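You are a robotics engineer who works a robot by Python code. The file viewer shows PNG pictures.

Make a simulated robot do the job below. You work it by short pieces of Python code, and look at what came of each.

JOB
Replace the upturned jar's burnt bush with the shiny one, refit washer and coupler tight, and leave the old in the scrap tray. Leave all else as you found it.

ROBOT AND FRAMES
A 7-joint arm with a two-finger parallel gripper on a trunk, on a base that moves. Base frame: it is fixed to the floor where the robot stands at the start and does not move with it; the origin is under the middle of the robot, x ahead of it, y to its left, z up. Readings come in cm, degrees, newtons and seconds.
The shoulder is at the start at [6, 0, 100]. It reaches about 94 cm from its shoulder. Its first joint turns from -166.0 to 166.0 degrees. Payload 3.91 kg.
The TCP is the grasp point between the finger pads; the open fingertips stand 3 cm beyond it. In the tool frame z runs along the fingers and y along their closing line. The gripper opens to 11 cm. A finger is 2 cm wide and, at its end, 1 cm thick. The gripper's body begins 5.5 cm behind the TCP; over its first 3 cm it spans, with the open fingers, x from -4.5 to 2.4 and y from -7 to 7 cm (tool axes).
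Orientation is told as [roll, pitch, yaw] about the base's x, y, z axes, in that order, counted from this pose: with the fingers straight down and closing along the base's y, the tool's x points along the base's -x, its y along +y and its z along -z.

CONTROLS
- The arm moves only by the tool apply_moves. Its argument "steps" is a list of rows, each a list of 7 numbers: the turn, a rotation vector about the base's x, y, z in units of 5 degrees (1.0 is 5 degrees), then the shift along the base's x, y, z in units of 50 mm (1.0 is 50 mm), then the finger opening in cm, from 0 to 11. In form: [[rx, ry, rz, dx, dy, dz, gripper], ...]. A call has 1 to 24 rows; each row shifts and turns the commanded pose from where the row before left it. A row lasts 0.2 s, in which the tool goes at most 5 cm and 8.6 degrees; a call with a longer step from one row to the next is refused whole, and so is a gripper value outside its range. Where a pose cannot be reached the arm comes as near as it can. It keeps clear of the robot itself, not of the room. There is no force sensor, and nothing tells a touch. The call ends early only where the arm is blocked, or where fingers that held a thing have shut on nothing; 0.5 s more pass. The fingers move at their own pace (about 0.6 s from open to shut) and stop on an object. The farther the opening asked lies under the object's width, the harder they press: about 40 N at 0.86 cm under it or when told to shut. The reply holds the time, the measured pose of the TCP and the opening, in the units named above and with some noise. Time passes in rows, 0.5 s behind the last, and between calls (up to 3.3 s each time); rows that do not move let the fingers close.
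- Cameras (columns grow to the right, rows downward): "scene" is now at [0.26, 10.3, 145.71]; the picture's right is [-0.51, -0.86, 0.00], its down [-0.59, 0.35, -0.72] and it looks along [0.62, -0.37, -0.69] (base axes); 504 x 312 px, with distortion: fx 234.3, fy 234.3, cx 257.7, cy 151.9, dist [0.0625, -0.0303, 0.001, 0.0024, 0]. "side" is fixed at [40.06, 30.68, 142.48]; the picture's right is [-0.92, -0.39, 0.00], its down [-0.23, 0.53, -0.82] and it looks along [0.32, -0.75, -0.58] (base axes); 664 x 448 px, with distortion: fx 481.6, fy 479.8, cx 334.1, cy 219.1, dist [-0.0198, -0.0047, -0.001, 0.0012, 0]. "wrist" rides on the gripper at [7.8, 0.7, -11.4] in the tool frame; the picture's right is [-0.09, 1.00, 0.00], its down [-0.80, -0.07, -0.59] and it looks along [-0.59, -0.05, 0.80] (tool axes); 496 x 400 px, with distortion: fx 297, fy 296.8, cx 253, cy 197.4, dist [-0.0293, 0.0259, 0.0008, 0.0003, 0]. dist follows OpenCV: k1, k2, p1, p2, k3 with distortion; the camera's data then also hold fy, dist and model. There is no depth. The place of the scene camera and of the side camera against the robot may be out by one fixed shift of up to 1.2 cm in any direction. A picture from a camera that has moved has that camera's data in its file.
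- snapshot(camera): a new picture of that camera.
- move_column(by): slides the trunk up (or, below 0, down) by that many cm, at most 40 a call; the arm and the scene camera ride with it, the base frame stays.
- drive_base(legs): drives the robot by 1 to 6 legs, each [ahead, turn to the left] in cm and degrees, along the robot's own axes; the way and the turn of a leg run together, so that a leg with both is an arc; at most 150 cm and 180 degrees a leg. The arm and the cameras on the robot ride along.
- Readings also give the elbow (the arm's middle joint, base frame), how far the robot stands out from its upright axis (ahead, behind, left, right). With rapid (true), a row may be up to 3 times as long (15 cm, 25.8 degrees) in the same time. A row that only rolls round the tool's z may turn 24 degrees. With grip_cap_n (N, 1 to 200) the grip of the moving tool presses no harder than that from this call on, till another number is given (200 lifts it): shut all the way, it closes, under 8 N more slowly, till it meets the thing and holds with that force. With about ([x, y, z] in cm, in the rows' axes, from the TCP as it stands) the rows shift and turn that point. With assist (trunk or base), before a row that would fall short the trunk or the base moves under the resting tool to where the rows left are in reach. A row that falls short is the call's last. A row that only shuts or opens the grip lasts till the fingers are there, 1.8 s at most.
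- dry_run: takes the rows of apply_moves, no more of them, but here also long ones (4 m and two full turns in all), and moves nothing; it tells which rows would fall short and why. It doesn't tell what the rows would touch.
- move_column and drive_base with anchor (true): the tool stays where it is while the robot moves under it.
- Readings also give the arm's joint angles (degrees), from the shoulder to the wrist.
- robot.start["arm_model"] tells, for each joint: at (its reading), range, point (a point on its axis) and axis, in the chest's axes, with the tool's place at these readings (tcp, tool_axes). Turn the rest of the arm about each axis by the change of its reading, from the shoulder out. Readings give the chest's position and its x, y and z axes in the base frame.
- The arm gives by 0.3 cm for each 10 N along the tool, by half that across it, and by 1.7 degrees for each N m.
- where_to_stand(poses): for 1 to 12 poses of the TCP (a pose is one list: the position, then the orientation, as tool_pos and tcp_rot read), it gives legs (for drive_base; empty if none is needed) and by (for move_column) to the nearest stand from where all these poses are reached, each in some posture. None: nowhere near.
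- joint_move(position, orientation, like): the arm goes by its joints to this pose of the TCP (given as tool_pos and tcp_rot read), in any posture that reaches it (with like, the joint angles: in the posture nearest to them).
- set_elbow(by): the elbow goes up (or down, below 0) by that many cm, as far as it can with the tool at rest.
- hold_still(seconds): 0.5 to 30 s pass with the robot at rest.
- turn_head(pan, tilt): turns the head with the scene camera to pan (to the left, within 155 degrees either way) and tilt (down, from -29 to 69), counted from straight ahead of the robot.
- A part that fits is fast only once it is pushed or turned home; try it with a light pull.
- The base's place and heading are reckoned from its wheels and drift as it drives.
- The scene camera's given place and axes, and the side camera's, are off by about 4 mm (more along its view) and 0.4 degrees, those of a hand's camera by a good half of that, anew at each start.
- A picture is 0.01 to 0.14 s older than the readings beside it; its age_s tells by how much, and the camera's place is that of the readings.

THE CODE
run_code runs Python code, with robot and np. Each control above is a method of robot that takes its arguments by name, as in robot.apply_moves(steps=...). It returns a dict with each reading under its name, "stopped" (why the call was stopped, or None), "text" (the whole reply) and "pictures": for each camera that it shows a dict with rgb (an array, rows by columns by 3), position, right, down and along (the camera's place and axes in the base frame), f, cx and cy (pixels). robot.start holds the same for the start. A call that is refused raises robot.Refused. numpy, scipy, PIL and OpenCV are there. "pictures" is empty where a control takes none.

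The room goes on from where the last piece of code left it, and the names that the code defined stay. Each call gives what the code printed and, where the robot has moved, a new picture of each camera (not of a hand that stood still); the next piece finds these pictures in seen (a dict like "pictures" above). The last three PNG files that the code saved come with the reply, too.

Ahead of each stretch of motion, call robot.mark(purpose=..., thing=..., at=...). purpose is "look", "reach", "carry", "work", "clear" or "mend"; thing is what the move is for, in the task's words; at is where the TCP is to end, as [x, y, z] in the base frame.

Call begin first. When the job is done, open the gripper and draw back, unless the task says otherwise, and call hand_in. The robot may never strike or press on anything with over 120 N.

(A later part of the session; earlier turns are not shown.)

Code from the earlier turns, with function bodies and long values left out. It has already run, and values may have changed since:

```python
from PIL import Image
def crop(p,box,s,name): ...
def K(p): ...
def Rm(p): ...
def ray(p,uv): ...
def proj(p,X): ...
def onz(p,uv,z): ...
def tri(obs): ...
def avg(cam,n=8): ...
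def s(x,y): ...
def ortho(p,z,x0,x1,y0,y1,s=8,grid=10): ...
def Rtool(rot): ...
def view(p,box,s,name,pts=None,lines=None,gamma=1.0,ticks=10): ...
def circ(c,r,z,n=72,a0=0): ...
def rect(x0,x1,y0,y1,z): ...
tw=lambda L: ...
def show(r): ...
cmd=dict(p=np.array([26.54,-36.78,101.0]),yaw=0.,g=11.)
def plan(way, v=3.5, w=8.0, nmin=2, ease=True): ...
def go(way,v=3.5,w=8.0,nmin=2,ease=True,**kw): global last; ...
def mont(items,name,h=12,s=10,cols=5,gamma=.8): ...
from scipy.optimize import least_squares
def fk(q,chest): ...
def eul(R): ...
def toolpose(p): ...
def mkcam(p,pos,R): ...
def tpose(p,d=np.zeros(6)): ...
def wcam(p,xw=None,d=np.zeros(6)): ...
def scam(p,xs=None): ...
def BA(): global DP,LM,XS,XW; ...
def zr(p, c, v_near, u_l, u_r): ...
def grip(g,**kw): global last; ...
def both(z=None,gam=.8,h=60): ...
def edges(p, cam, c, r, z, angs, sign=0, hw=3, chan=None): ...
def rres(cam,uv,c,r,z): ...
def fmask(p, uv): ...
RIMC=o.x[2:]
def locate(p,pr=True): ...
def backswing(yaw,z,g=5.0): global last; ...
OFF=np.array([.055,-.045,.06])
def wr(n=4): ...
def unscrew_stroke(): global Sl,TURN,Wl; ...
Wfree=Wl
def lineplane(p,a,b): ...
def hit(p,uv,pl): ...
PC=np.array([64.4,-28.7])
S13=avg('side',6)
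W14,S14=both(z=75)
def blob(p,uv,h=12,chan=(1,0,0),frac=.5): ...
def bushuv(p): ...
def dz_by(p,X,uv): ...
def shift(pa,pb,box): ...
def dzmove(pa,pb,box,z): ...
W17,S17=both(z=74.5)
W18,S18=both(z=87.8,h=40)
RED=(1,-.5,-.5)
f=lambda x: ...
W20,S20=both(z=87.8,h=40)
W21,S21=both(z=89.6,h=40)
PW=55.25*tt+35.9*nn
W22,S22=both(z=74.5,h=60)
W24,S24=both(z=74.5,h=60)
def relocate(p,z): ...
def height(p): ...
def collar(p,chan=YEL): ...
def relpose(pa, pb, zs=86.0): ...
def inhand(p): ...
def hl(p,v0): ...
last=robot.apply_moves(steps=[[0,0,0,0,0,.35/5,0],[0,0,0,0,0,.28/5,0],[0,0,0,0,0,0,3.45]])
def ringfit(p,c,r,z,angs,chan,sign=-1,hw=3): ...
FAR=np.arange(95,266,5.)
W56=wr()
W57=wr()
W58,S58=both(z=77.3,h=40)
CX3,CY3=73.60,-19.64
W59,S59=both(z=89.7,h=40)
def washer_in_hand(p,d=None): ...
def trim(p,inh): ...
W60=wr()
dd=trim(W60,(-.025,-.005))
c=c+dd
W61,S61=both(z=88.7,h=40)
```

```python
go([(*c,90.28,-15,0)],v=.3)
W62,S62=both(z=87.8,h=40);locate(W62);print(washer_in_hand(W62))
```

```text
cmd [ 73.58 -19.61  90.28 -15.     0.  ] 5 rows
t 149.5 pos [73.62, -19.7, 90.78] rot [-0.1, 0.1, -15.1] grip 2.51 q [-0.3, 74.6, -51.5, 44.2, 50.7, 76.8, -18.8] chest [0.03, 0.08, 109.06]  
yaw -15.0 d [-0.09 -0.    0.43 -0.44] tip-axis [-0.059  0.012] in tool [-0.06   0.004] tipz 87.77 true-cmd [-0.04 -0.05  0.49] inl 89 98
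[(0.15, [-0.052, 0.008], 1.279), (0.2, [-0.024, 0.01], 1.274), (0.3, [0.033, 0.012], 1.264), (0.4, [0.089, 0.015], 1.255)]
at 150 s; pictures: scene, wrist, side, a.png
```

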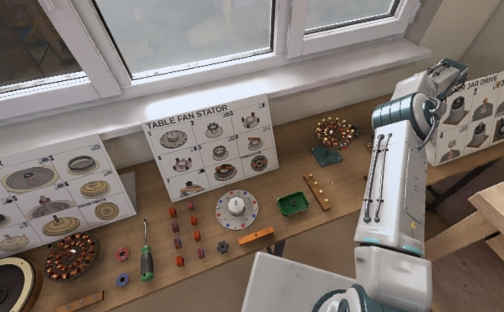

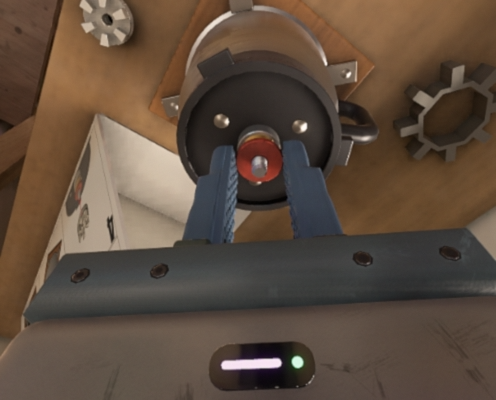

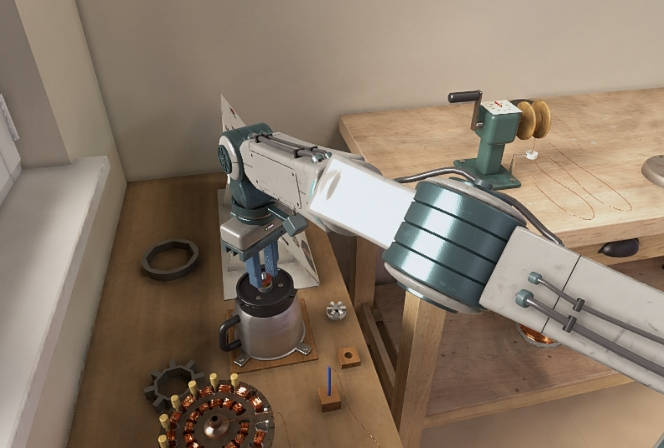

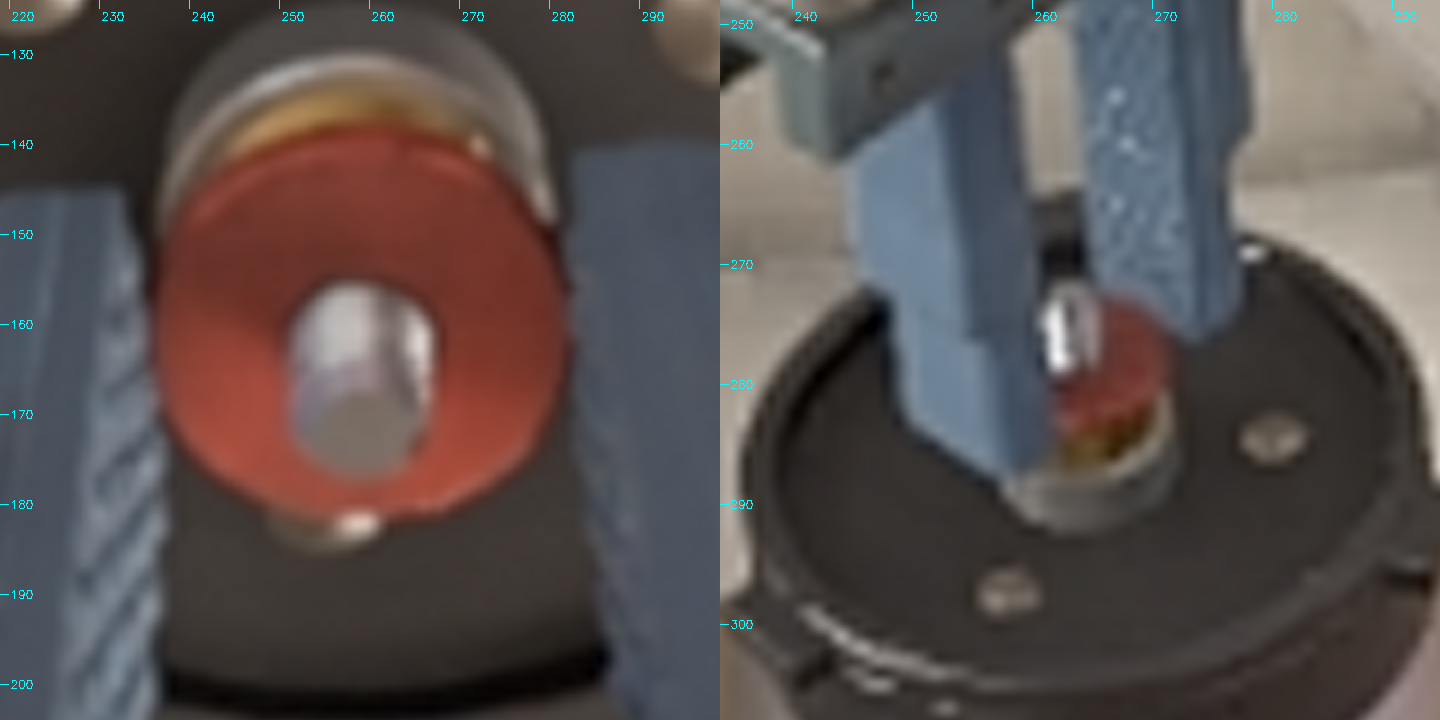

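```python
robot.mark(purpose='clear',thing='washer',at=[73.6,-19.67,92.9])
last=robot.apply_moves(steps=[[0,0,0,0,0,.25/5,0],[0,0,0,0,0,0,4.2]]);cmd['p'][2]+=.25;cmd['g']=4.2;show(last)
W63=wr();locate(W63)
go([(73.57,-19.62,92.8,-5,4.6)],v=1.5,grip_cap_n=200)
W64,S64=both(z=87.8,h=40);locate(W64)
def wtop(p,d=None):
    w=wcam(p,d=p['d'] if d is None else d);z=87.9;lat=tpose(p)[1][:2,1]
    for i in range(2):
        e=edges(p,w,RIMC,1.29,z,np.r_[100:160:3.,200:261:3.],-1,2.5,RED)
        o=least_squares(lambda x:rres(w,e,RIMC+x[1]*lat,1.29,x[0]),[z,0],loss='soft_l1',f_scale=.02);z=o.x[0]
    return o.x.round(3)
print(wtop(W62),wtop(W63),wtop(W64))
Image.fromarray(np.hstack([view(q,(230,105,288,172),12,None,gamma=.6,ticks=5) for q in(W18,W64)])).save('b.png')
Image.fromarray(np.hstack([view(q,(250,268,277,296),24,None,gamma=.6,ticks=5) for q in(S13,S64)])).save('c.png')
```

```text
t 150.2 pos [73.61, -19.72, 90.69] rot [-0.1, 0.1, -15.0] grip 4.21 q [-0.4, 74.5, -51.4, 44.5, 50.7, 76.6, -18.8] chest [-0.05, -0.03, 108.98]  
yaw -15.0 d [-0.08  0.02  0.05 -0.45] tip-axis [-0.049  0.028] in tool [-0.055 -0.014] tipz 87.64 true-cmd [-0.03 -0.03  0.11] inl 92 98
cmd [ 73.57 -19.62  92.8   -5.     4.6 ] 3 rows
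t 151.2 pos [73.63, -19.67, 92.97] rot [-0.2, -0.1, -5.2] grip 4.49 q [-0.4, 73.1, -52.6, 43.8, 50.8, 78.8, -28.5] chest [-0.06, -0.03, 109.02]  
yaw -5.0 d [-0.02  0.05  0.13 -0.66] tip-axis [0.005 0.046] in tool [ 0.    -0.046] tipz 89.99 true-cmd [0.03 0.   0.19] inl 90 106
[8.7894e+01 1.2000e-02] [8.7913e+01 2.9000e-02] [8.7912e+01 1.6000e-02]
at 151 s; pictures: scene, wrist, side, a.png, b.png, c.png
```

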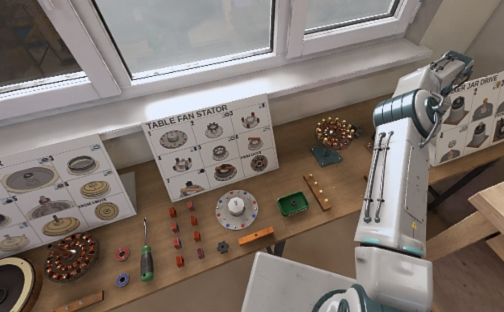

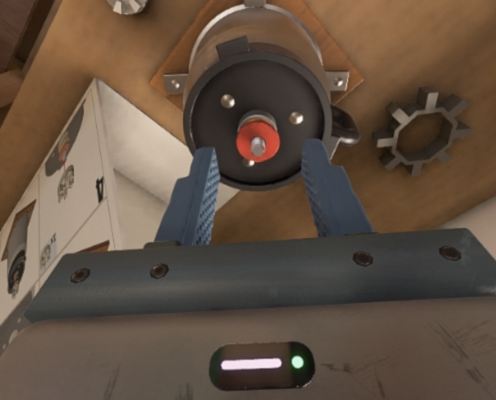

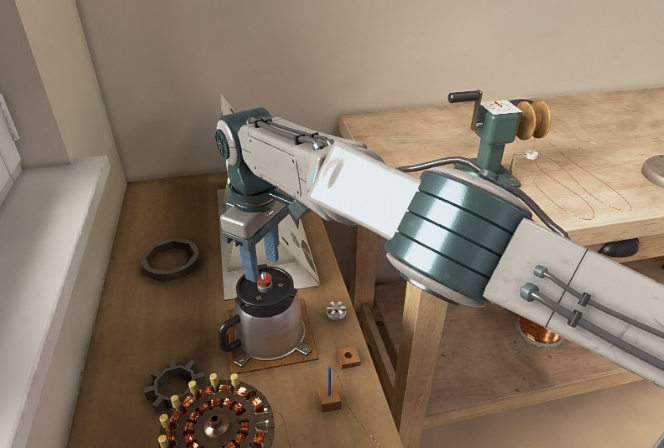

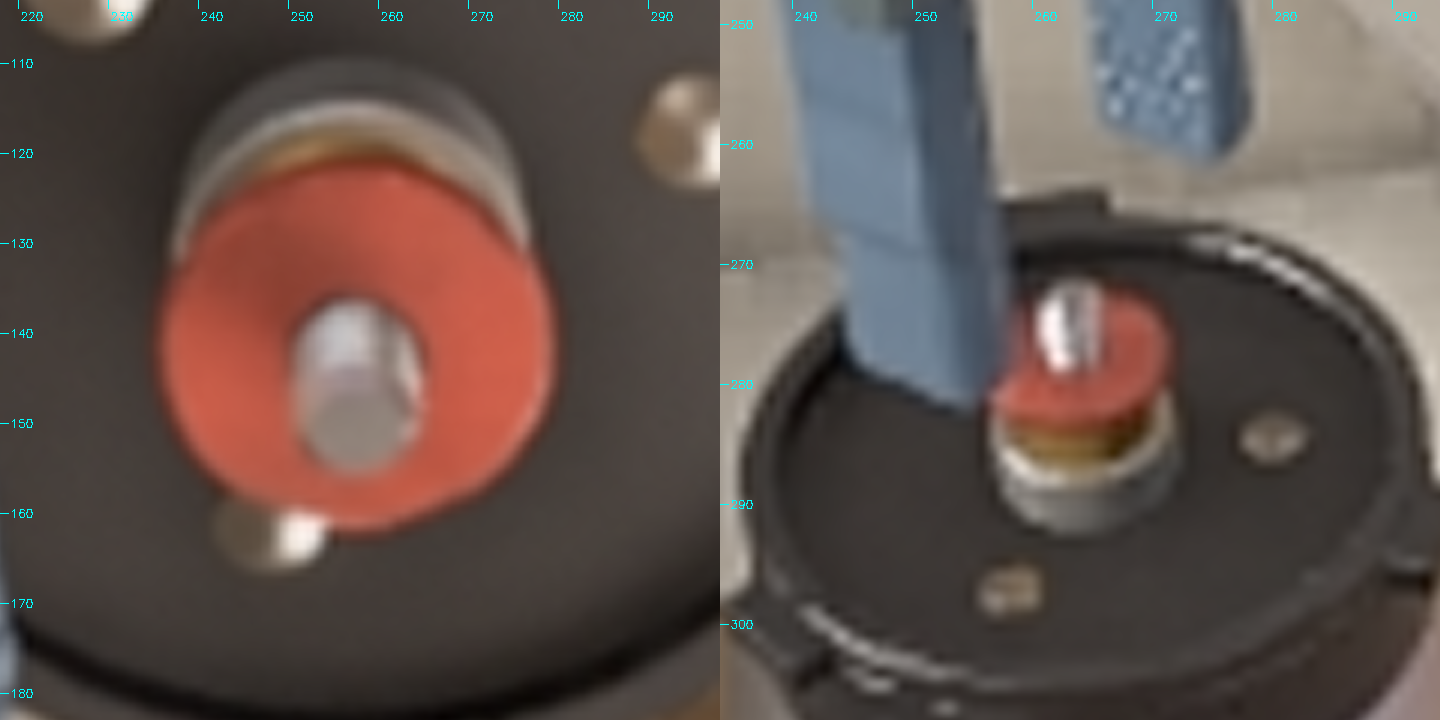

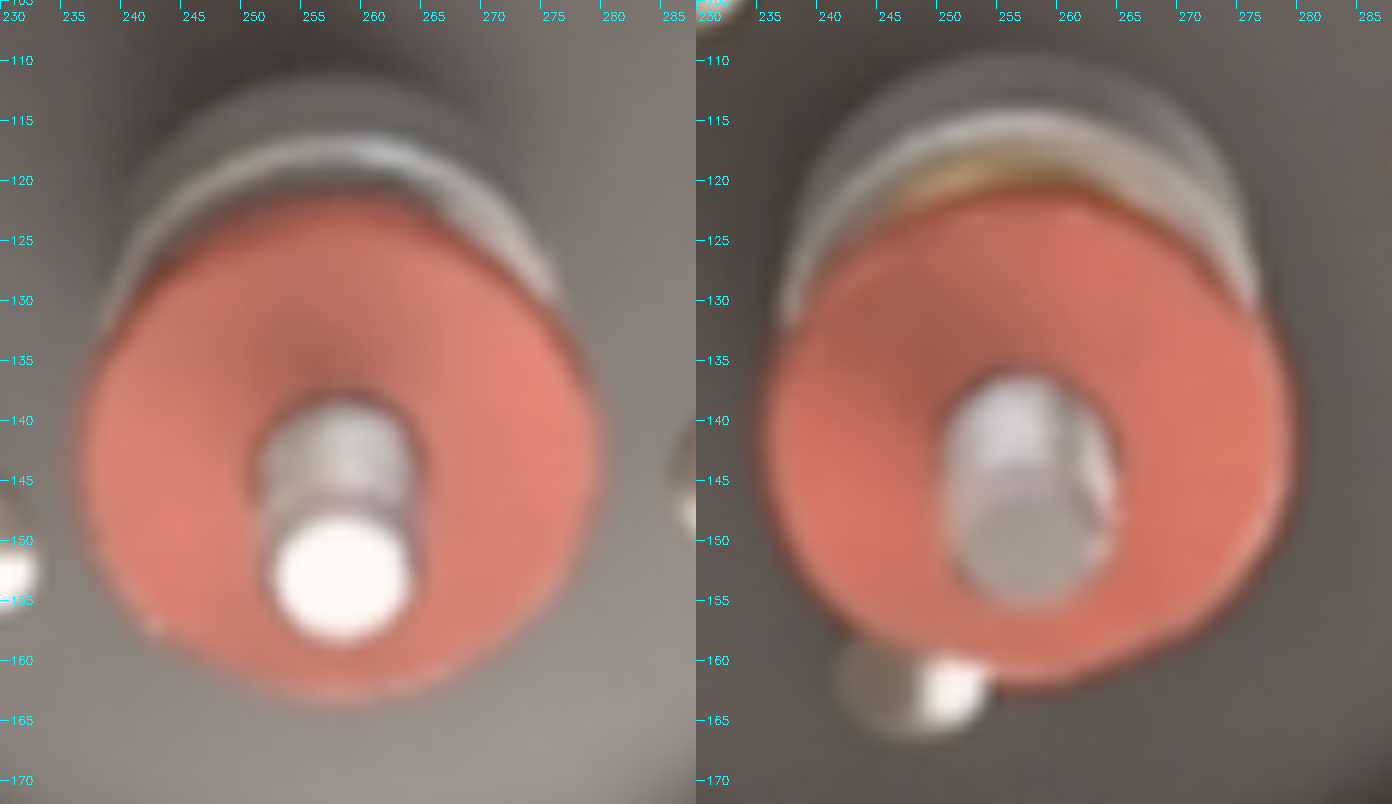

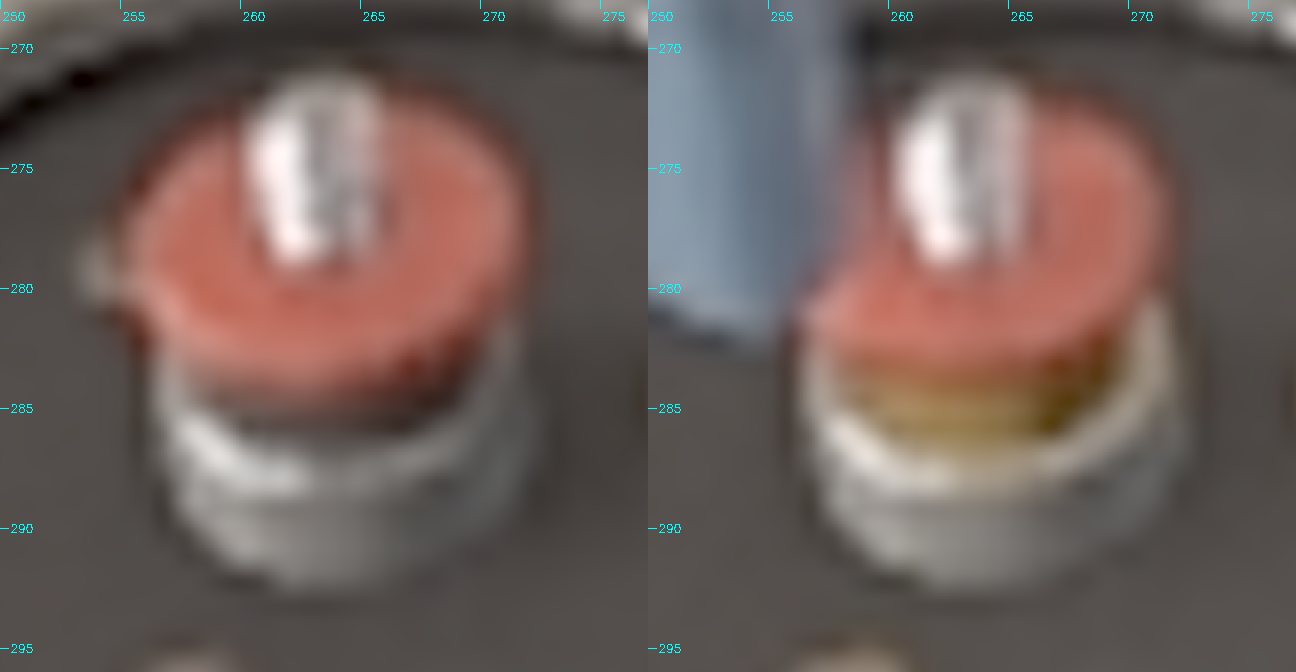

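```python
robot.mark(purpose='reach',thing='coupler',at=[*PC,77.15])
go([(71,-22,93.3,5,4.8),(67.5,-25.5,92,18,5),(65,-28,88,30,5),(*PC,84,35,5),(*PC,79.6,35,5)],v=2.9)
W65=wr();u=blob(W65,proj(wcam(W65),[*(PC+OFF[:2]),75.2])[0],10,(1/3,1/3,1/3),.7);X=onz(wcam(W65),u,75.2);print(X,PC+OFF[:2]);assert np.linalg.norm(X[:2]-PC-OFF[:2])<.35
S65=avg('side',8)
go([(*PC,77.05,35,5)],v=1.0)
W66,S66=both(z=74.8);print(shift(W17,W66,(235,140,285,200)))
Image.fromarray(np.hstack([view(q,(250,268,277,296),24,None,gamma=.6,ticks=5) for q in(S13,S65)])).save('c.png')
```

```text
cmd [ 64.4 -28.7  79.6  35.    5. ] 9 rows
t 153.5 pos [64.49, -28.6, 79.96] rot [0.0, 0.1, 35.0] grip 5.13 q [5.3, 74.4, -43.1, 64.8, 50.3, 58.4, -86.6] chest [-0.07, -0.04, 109.02]  
[ 64.37877039 -28.88890008  75.2       ] [ 64.455 -28.745]
cmd [ 64.4  -28.7   77.05  35.     5.  ] 4 rows
t 154.6 pos [64.45, -28.72, 77.07] rot [0.0, 0.2, 35.0] grip 5.13 q [6.2, 77.0, -41.7, 63.4, 50.6, 56.6, -86.3] chest [-0.04, -0.03, 109.01]  
(array([-1.76696777, -0.47602844]), 0.9790860811696565)
at 155 s; pictures: scene, wrist, side, a.png, c.png
```

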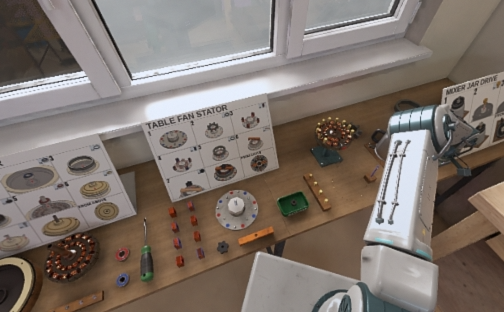

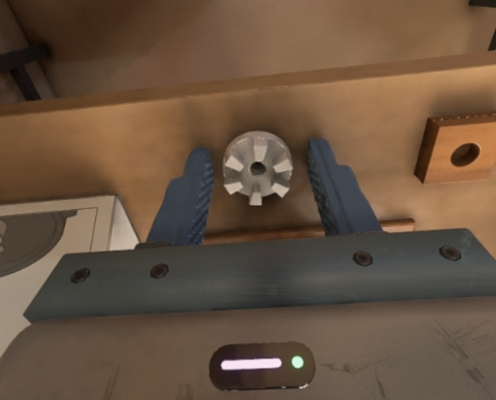

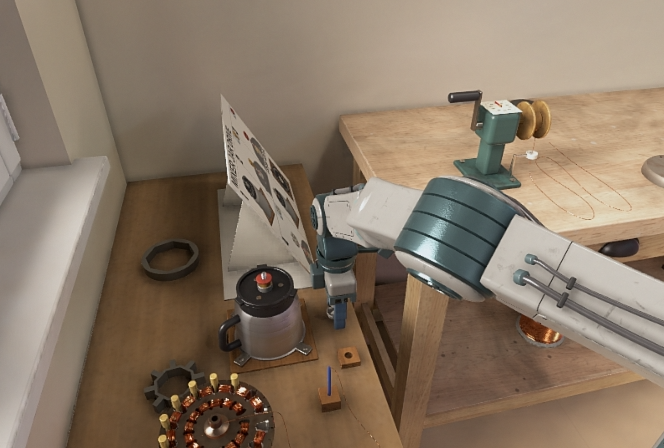

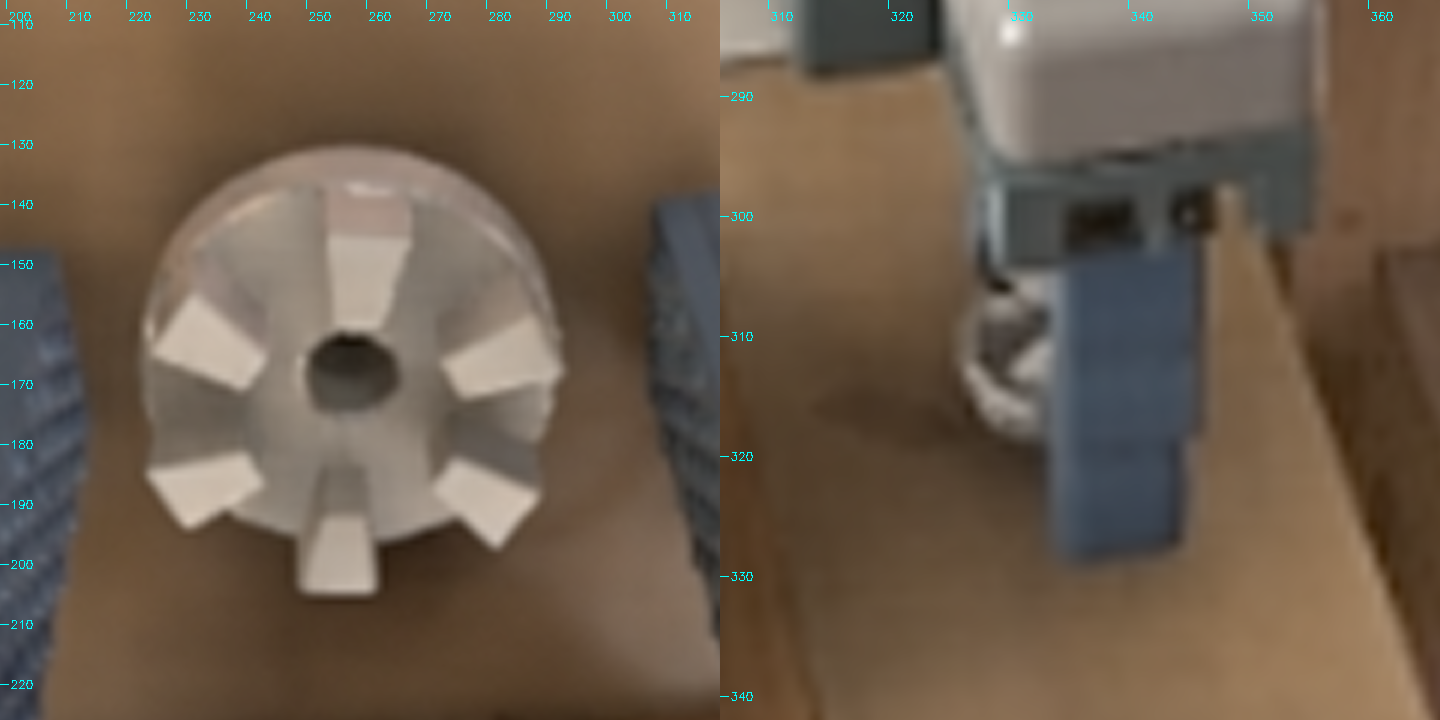

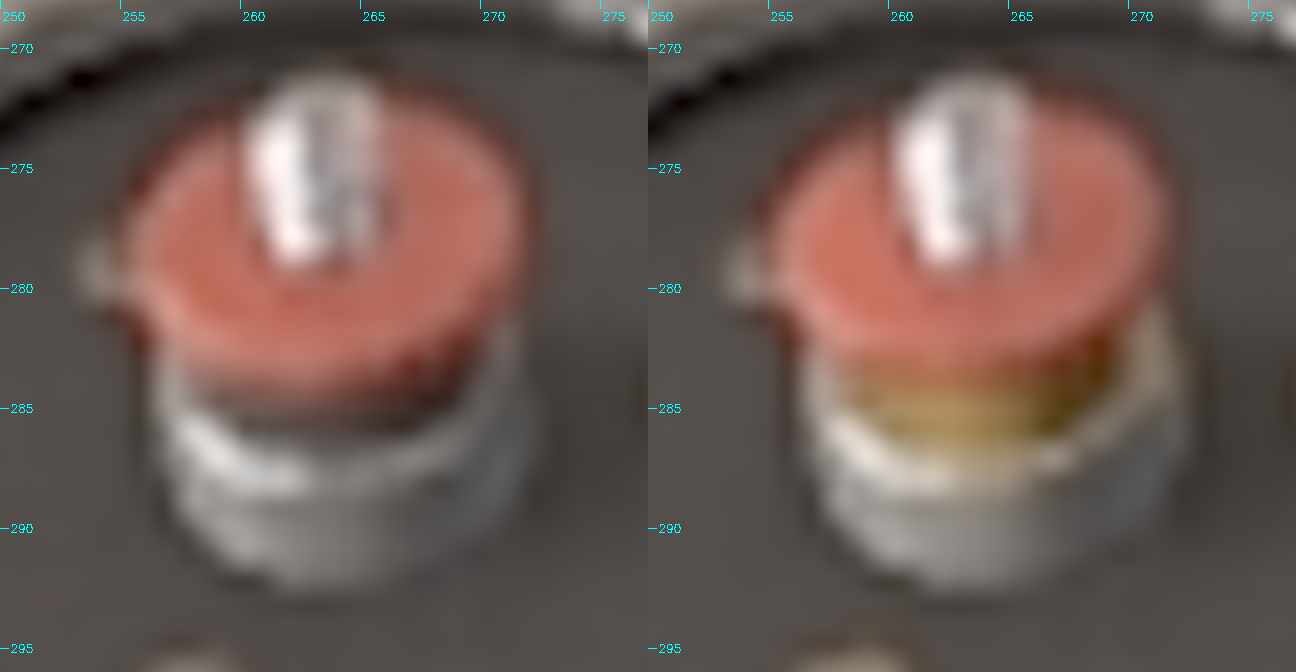

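```python
P2=PC+[.055,-.08]
go([(*P2,77.05,35,4.3)],nmin=1,ease=False)
grip(0);assert 3.3<last['grip_width']<3.7
W67=wr();print(shift(W14,W67,(235,140,285,200)))
robot.mark(purpose='carry',thing='coupler',at=[73.6,-19.67,91.5])
go([(*P2,84,35,0),(64.8,-28.2,90,42,0),(66.5,-26.5,93.3,58,0),(71,-22.2,94.2,92,0),(73.56,-19.62,93.6,112,0),(73.56,-19.62,92.7,115,0)],v=2.8,w=8.5)
W68,S68=both();locate(W68);print(shift(Wfree,W68,(235,140,285,200)))
```

```text
cmd [ 64.46 -28.78  77.05  35.     4.3 ] 1 rows
t 155.2 pos [64.42, -28.82, 77.25] rot [0.0, 0.2, 35.0] grip 4.31 q [6.4, 77.1, -41.7, 62.9, 50.6, 56.8, -86.2] chest [-0.05, -0.03, 109.01]  
t 156.0 pos [64.43, -28.83, 77.22] rot [0.1, 0.2, 35.0] grip 3.48 q [6.4, 77.2, -41.7, 62.9, 50.6, 56.8, -86.1] chest [-0.05, -0.03, 109.01]  
(array([0.08731079, 0.16241455]), 0.9829562485299103)
cmd [ 73.56 -19.62  92.7  115.     0.  ] 15 rows
t 159.6 pos [73.59, -19.77, 92.77] rot [0.1, 0.2, 115.0] grip 3.48 q [4.4, 68.7, -34.3, 44.2, 33.0, 73.8, -143.5] chest [-0.04, -0.03, 109.01]  
yaw 115.0 d [-0.08 -0.06 -0.   -0.26] tip-axis [-0.062 -0.046] in tool [-0.016 -0.076] tipz 89.76 true-cmd [-0.03 -0.1   0.06] inl 80 108
(array([0.07327271, 0.25939941]), 0.9688240183561584)
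at 160 s; pictures: scene, wrist, side, a.png
```

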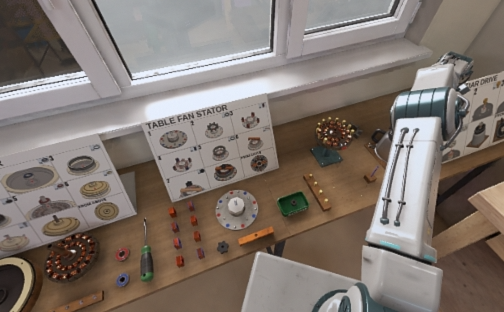

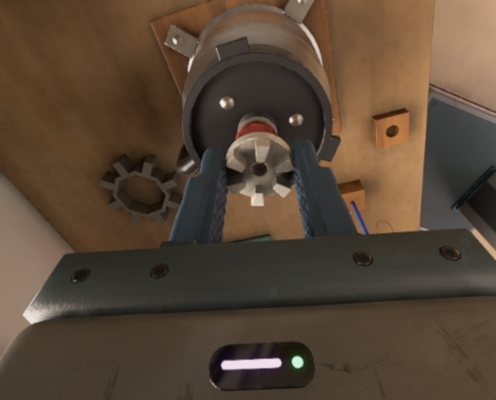

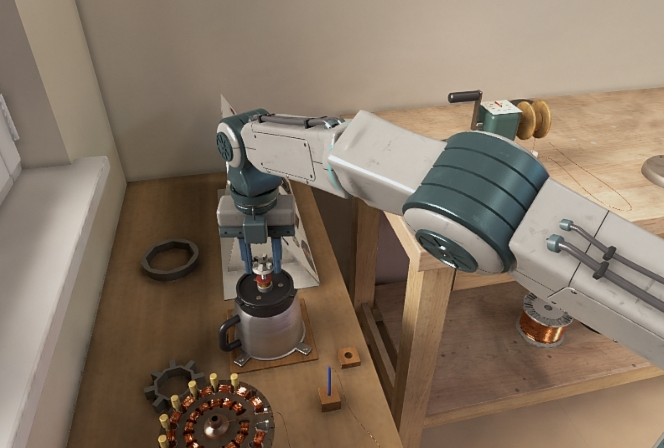

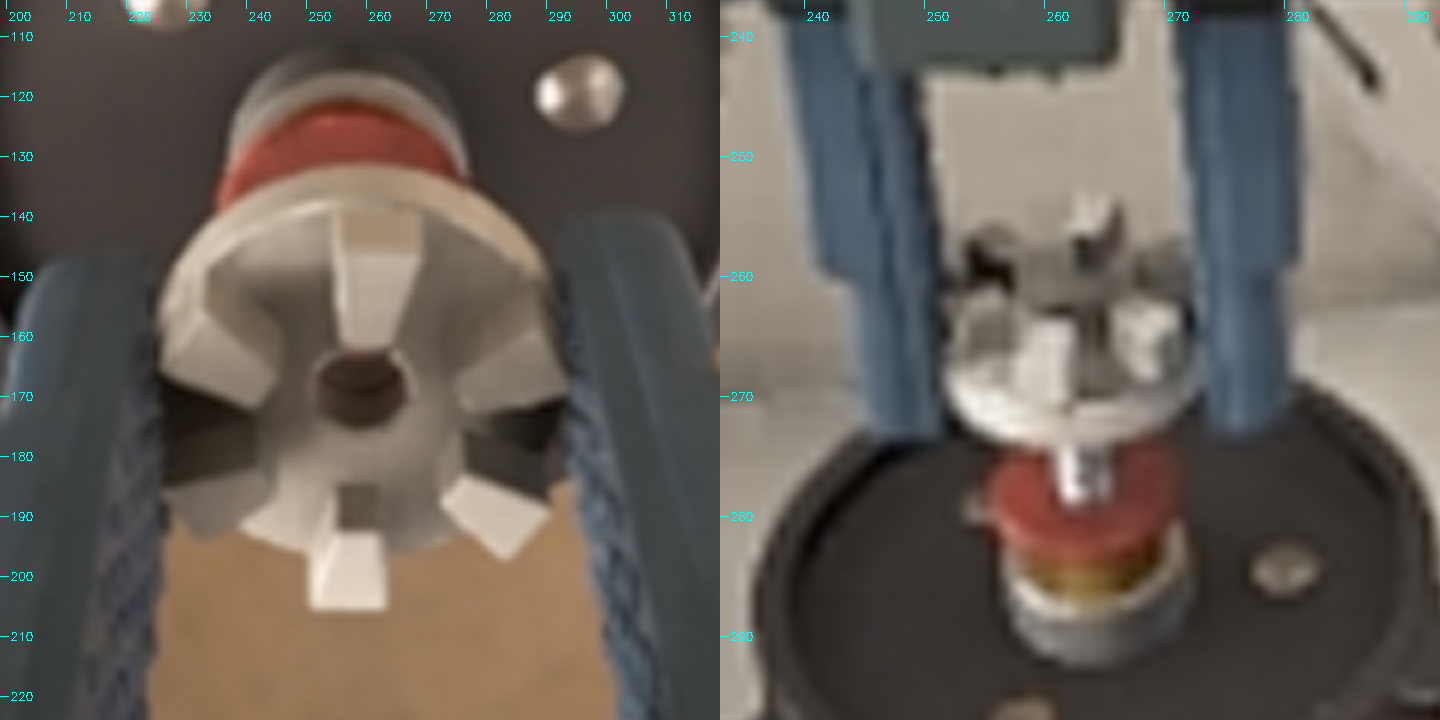

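```python
c=cmd['p'][:2]+[.04,.03]
go([(*c,92.35,115,0)],nmin=1,ease=False)
p=wr();tip=locate(p);dd=np.array([-.02,-.015])-(tip[:2]-RIMC);print(dd);assert np.abs(dd).max()<.1
c=c+dd*.7
go([(*c,92.25,115,0),(*c,91.7,115,0)],v=.2,ease=False)
p=wr();locate(p);assert p['d'][2]<.22
go([(*c,91.22,115,0)],v=.2,ease=False)
W69,S69=both();locate(W69);print(shift(W68,W69,(235,140,285,200)))
```

```text
cmd [ 73.6  -19.59  92.35 115.     0.  ] 1 rows
t 160.3 pos [73.64, -19.59, 92.47] rot [0.1, 0.2, 115.0] grip 3.48 q [4.5, 69.0, -34.2, 44.1, 33.0, 73.5, -143.4] chest [-0.06, -0.03, 109.01]  
yaw 115.0 d [-0.09 -0.07  0.02 -0.33] tip-axis [-0.031 -0.033] in tool [-0.018 -0.042] tipz 89.43 true-cmd [-0.04 -0.12  0.08] inl 74 103
[0.01051456 0.01845712]
cmd [ 73.61 -19.58  91.7  115.     0.  ] 4 rows
t 161.3 pos [73.72, -19.65, 91.75] rot [0.2, 0.2, 115.0] grip 3.48 q [4.4, 69.4, -34.0, 44.3, 33.0, 73.0, -143.4] chest [-0.04, -0.03, 109.01]  
yaw 115.0 d [-0.09 -0.05  0.06 -0.36] tip-axis [-0.015  0.006] in tool [ 0.012 -0.011] tipz 88.82 true-cmd [-0.03 -0.09  0.12] inl 89 108
cmd [ 73.61 -19.58  91.22 115.     0.  ] 3 rows
t 162.1 pos [73.58, -19.73, 91.54] rot [0.1, 0.1, 115.0] grip 3.48 q [4.5, 69.6, -33.8, 44.3, 33.0, 72.8, -143.4] chest [-0.08, -0.02, 109.02]  
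yaw 115.0 d [-0.09 -0.04  0.33 -0.36] tip-axis [-0.015  0.01 ] in tool [ 0.015 -0.009] tipz 88.61 true-cmd [-0.03 -0.09  0.39] inl 93 111
(array([ 0.00891113, -0.29231262]), 0.9464726222727333)
at 162 s; pictures: scene, wrist, side, a.png
```

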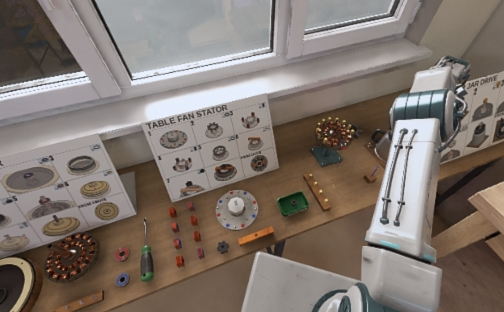

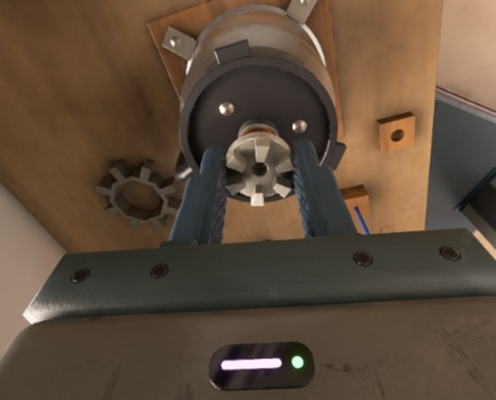

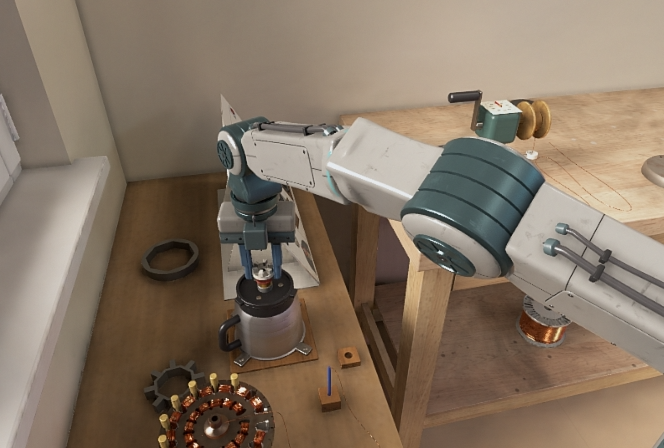

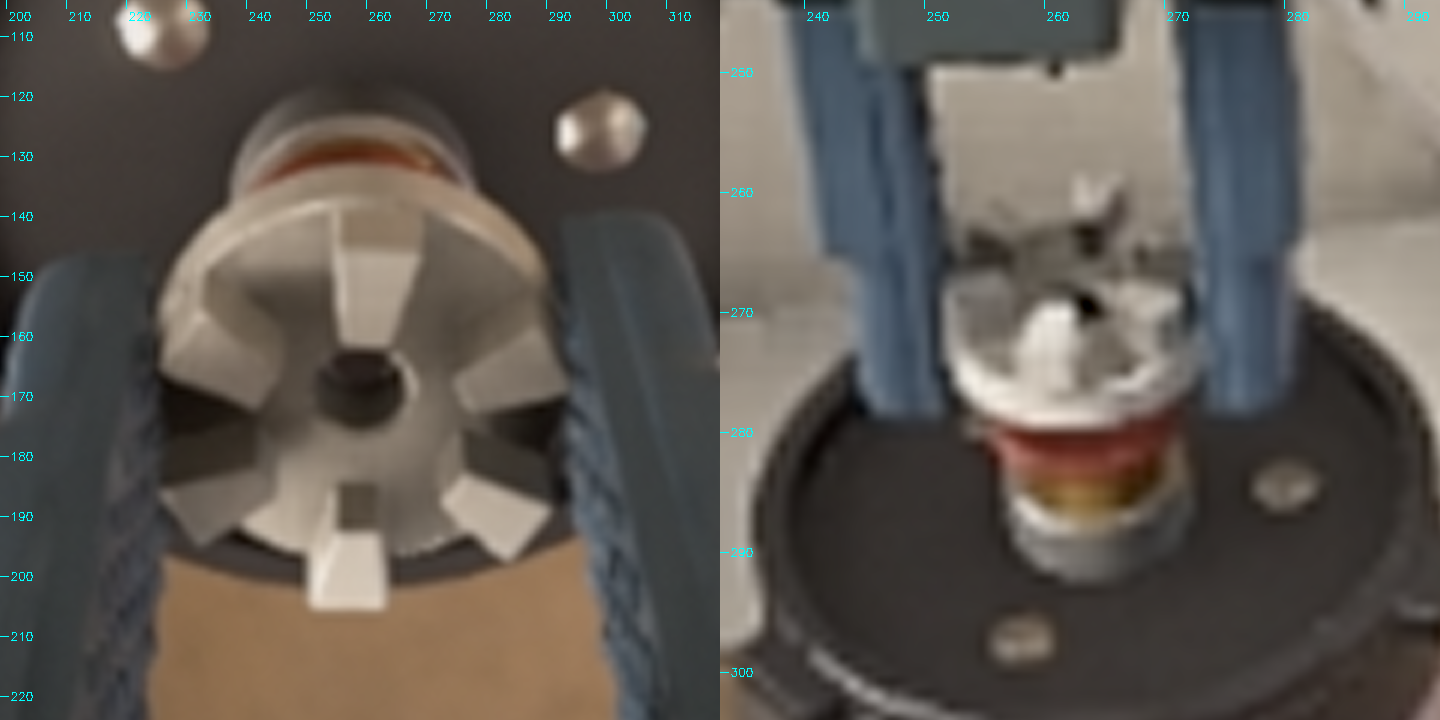

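```python
robot.mark(purpose='work',thing='coupler',at=[73.6,-19.67,91.05])
CA=np.array([73.60,-19.59]);CB=np.array([73.55,-19.64])
go([(*CB,91.15,-185,0)],w=13.7,rapid=True);ON=300
W70,S70=both();locate(W70);print(shift(W69,W70,(235,140,285,200)))
```

```text
cmd [  73.55  -19.64   91.15 -185.      0.  ] 23 rows
t 167.1 pos [73.63, -19.64, 91.48] rot [0.3, 0.0, 174.6] grip 3.48 q [-3.2, 78.5, -66.1, 44.2, 64.5, 82.2, 148.5] chest [-0.08, -0.09, 108.91]  
yaw -185.0 d [ 0.01  0.02  0.34 -1.46] tip-axis [0.02  0.016] in tool [-0.018  0.018] tipz 88.55 true-cmd [ 0.07 -0.02  0.4 ] inl 71 92
(array([-0.11047363, -0.46403503]), 0.565675003777017)
at 167 s; pictures: scene, wrist, side, a.png
```

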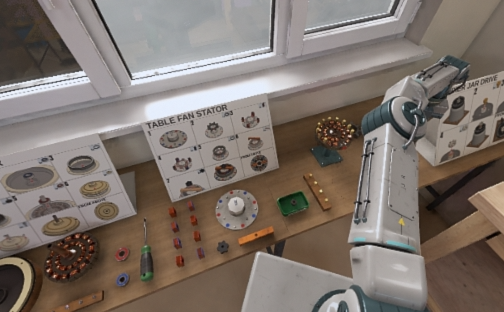

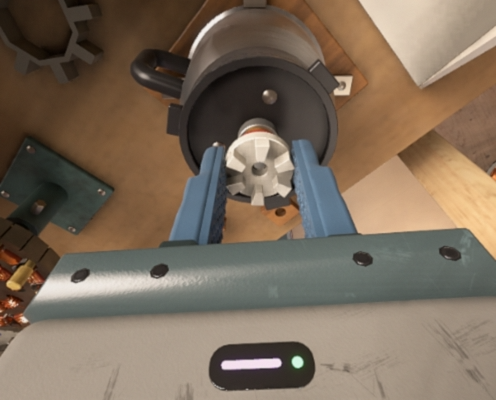

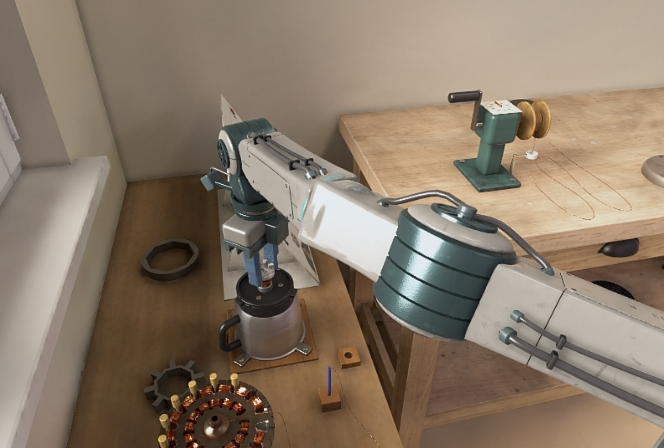

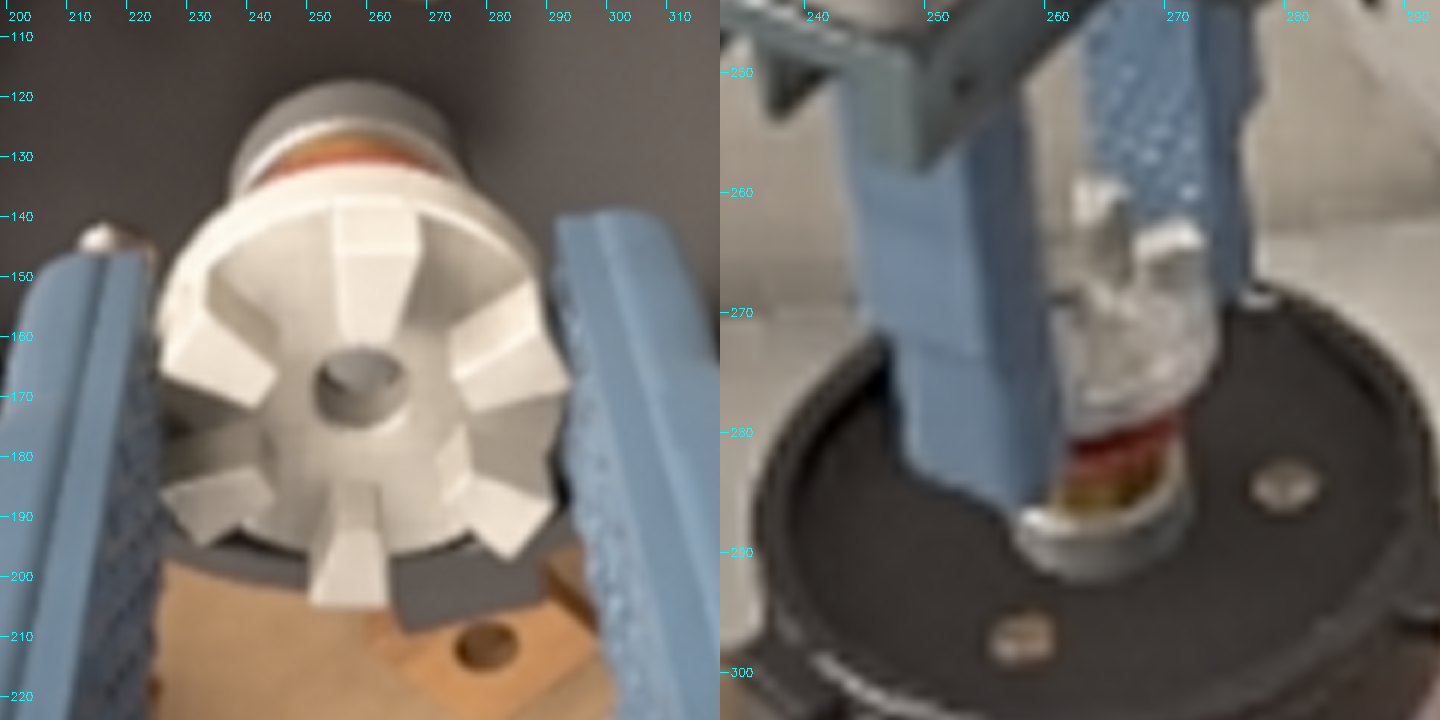

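```python
go([(*CB,91.68,-185,0)],v=.3,ease=False)
W71=wr();locate(W71);print(relpose(W70,W71))
```

```text
cmd [  73.55  -19.64   91.68 -185.      0.  ] 2 rows
t 167.6 pos [73.64, -19.64, 91.48] rot [0.4, -0.1, 174.7] grip 3.48 q [-3.3, 78.4, -66.1, 44.3, 64.3, 82.3, 148.5] chest [0.09, -0.08, 108.96]  
yaw -185.0 d [ 0.01  0.02 -0.18 -1.59] tip-axis [0.017 0.009] in tool [-0.016  0.011] tipz 88.56 true-cmd [ 0.07 -0.03 -0.12] inl 70 93
(array([-0.001, -0.001, -0.003]), array([-0.12,  0.11, -0.14]))
at 168 s; pictures: scene, wrist, side
```

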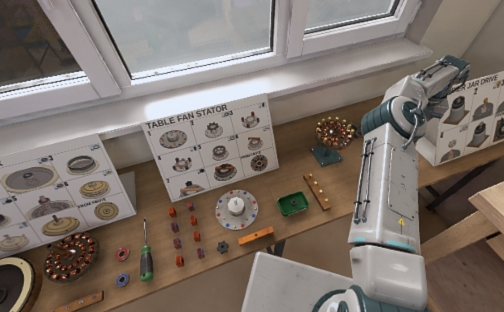

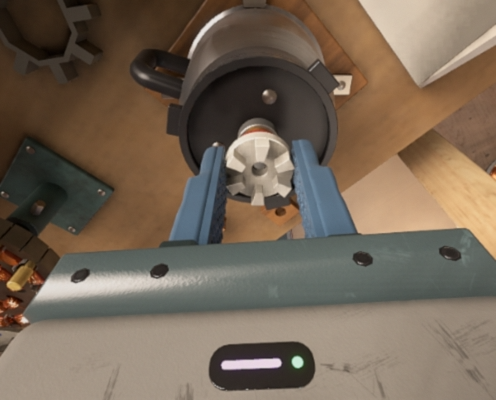

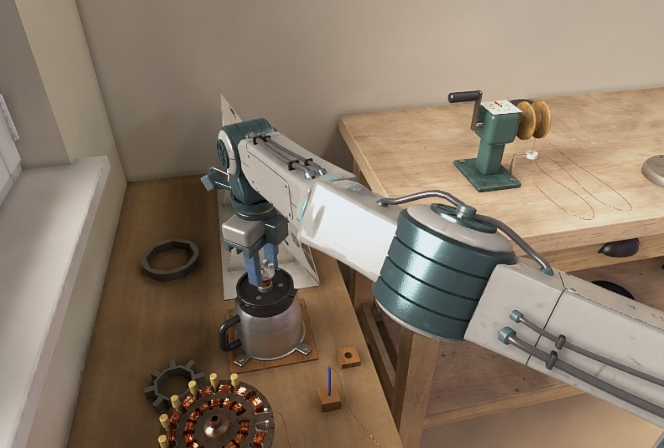

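```python
CM=np.array([73.575,-19.62])
zon=lambda on:91.38-(on-300)/360*.125
def reswing(z,yaw=115,g=5.0):
    global last
    d=np.r_[CM,z]-cmd['p'];dy=yaw-cmd['yaw'];n=int(np.ceil(abs(dy)/22))+1
    wt=np.ones(n);wt[0]=wt[-1]=.5;wt/=wt.sum()
    rows=[[0,0,0,*(d/5),g],[0,0,0,0,0,0,g]]+[[0,0,float(dy*a/5),0,0,0,g] for a in wt]
    last=robot.apply_moves(steps=[[float(b) for b in a] for a in rows]);cmd['p']=np.r_[CM,z];cmd['yaw']=yaw;cmd['g']=g;show(last)
ims=[]
for k in range(2):
    reswing(zon(ON));grip(0);p=wr();locate(p);ims.append(view(p,(214,110,304,215),4,None,gamma=.8))
    ON+=300;go([(*CM,zon(ON)-.05,-185,0)],w=13.7,rapid=True)
    p=wr();locate(p);ims.append(view(p,(214,110,304,215),4,None,gamma=.8));print('ON',ON)
    if last['stopped'] or abs(last['tcp_rot'][2]-175)>1: break
Image.fromarray(np.hstack(ims)).save('b.png')
W72,S72=both()
```

```text
t 171.4 pos [73.77, -19.57, 91.64] rot [0.0, -0.3, 114.9] grip 5.09 q [4.4, 70.0, -34.8, 43.6, 34.1, 73.5, -143.6] chest [0.13, -0.0, 109.0]  
t 172.4 pos [73.69, -19.56, 91.66] rot [0.1, -0.2, 114.9] grip 3.44 q [4.4, 70.0, -34.7, 43.8, 34.0, 73.5, -143.5] chest [0.11, -0.02, 109.0]  
yaw 115.0 d [-0.07  0.03  0.19 -0.64] tip-axis [-0.028  0.038] in tool [ 0.046 -0.01 ] tipz 88.63 true-cmd [-0.01 -0.02  0.25] inl 95 114
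cmd [  73.58  -19.62   91.23 -185.      0.  ] 23 rows
t 177.4 pos [73.61, -19.74, 91.54] rot [-0.3, -0.2, 174.7] grip 3.44 q [-2.7, 78.4, -65.4, 43.7, 64.0, 82.4, 148.7] chest [0.09, -0.04, 109.0]  
yaw -185.0 d [-0.03  0.04  0.27 -1.77] tip-axis [0.007 0.056] in tool [0.    0.056] tipz 88.55 true-cmd [ 0.03 -0.    0.33] inl 74 91
ON 600
t 181.5 pos [73.81, -19.54, 91.44] rot [-0.1, -0.2, 114.8] grip 5.07 q [4.6, 69.9, -34.2, 43.9, 33.7, 73.2, -143.6] chest [0.07, 0.11, 108.93]  
t 182.2 pos [73.66, -19.62, 91.55] rot [0.0, -0.2, 114.8] grip 3.46 q [4.6, 69.9, -34.2, 43.8, 33.6, 73.3, -143.6] chest [0.04, 0.11, 108.93]  
yaw 115.0 d [-0.04 -0.02  0.19 -0.37] tip-axis [ 0.001 -0.012] in tool [-0.011 -0.004] tipz 88.53 true-cmd [ 0.02 -0.07  0.25] inl 92 119
cmd [  73.58  -19.62   91.12 -185.      0.  ] 23 rows
t 187.2 pos [73.59, -19.72, 91.41] rot [-0.3, 0.0, 174.3] grip 3.46 q [-3.2, 79.0, -67.4, 44.2, 66.2, 82.8, 148.4] chest [0.06, 0.09, 108.92]  
yaw -185.0 d [ 0.04  0.04  0.26 -2.17] tip-axis [0.069 0.056] in tool [-0.061  0.064] tipz 88.44 true-cmd [ 0.09 -0.    0.32] inl 78 92
ON 900
at 187 s; pictures: scene, wrist, side, b.png, a.png
```

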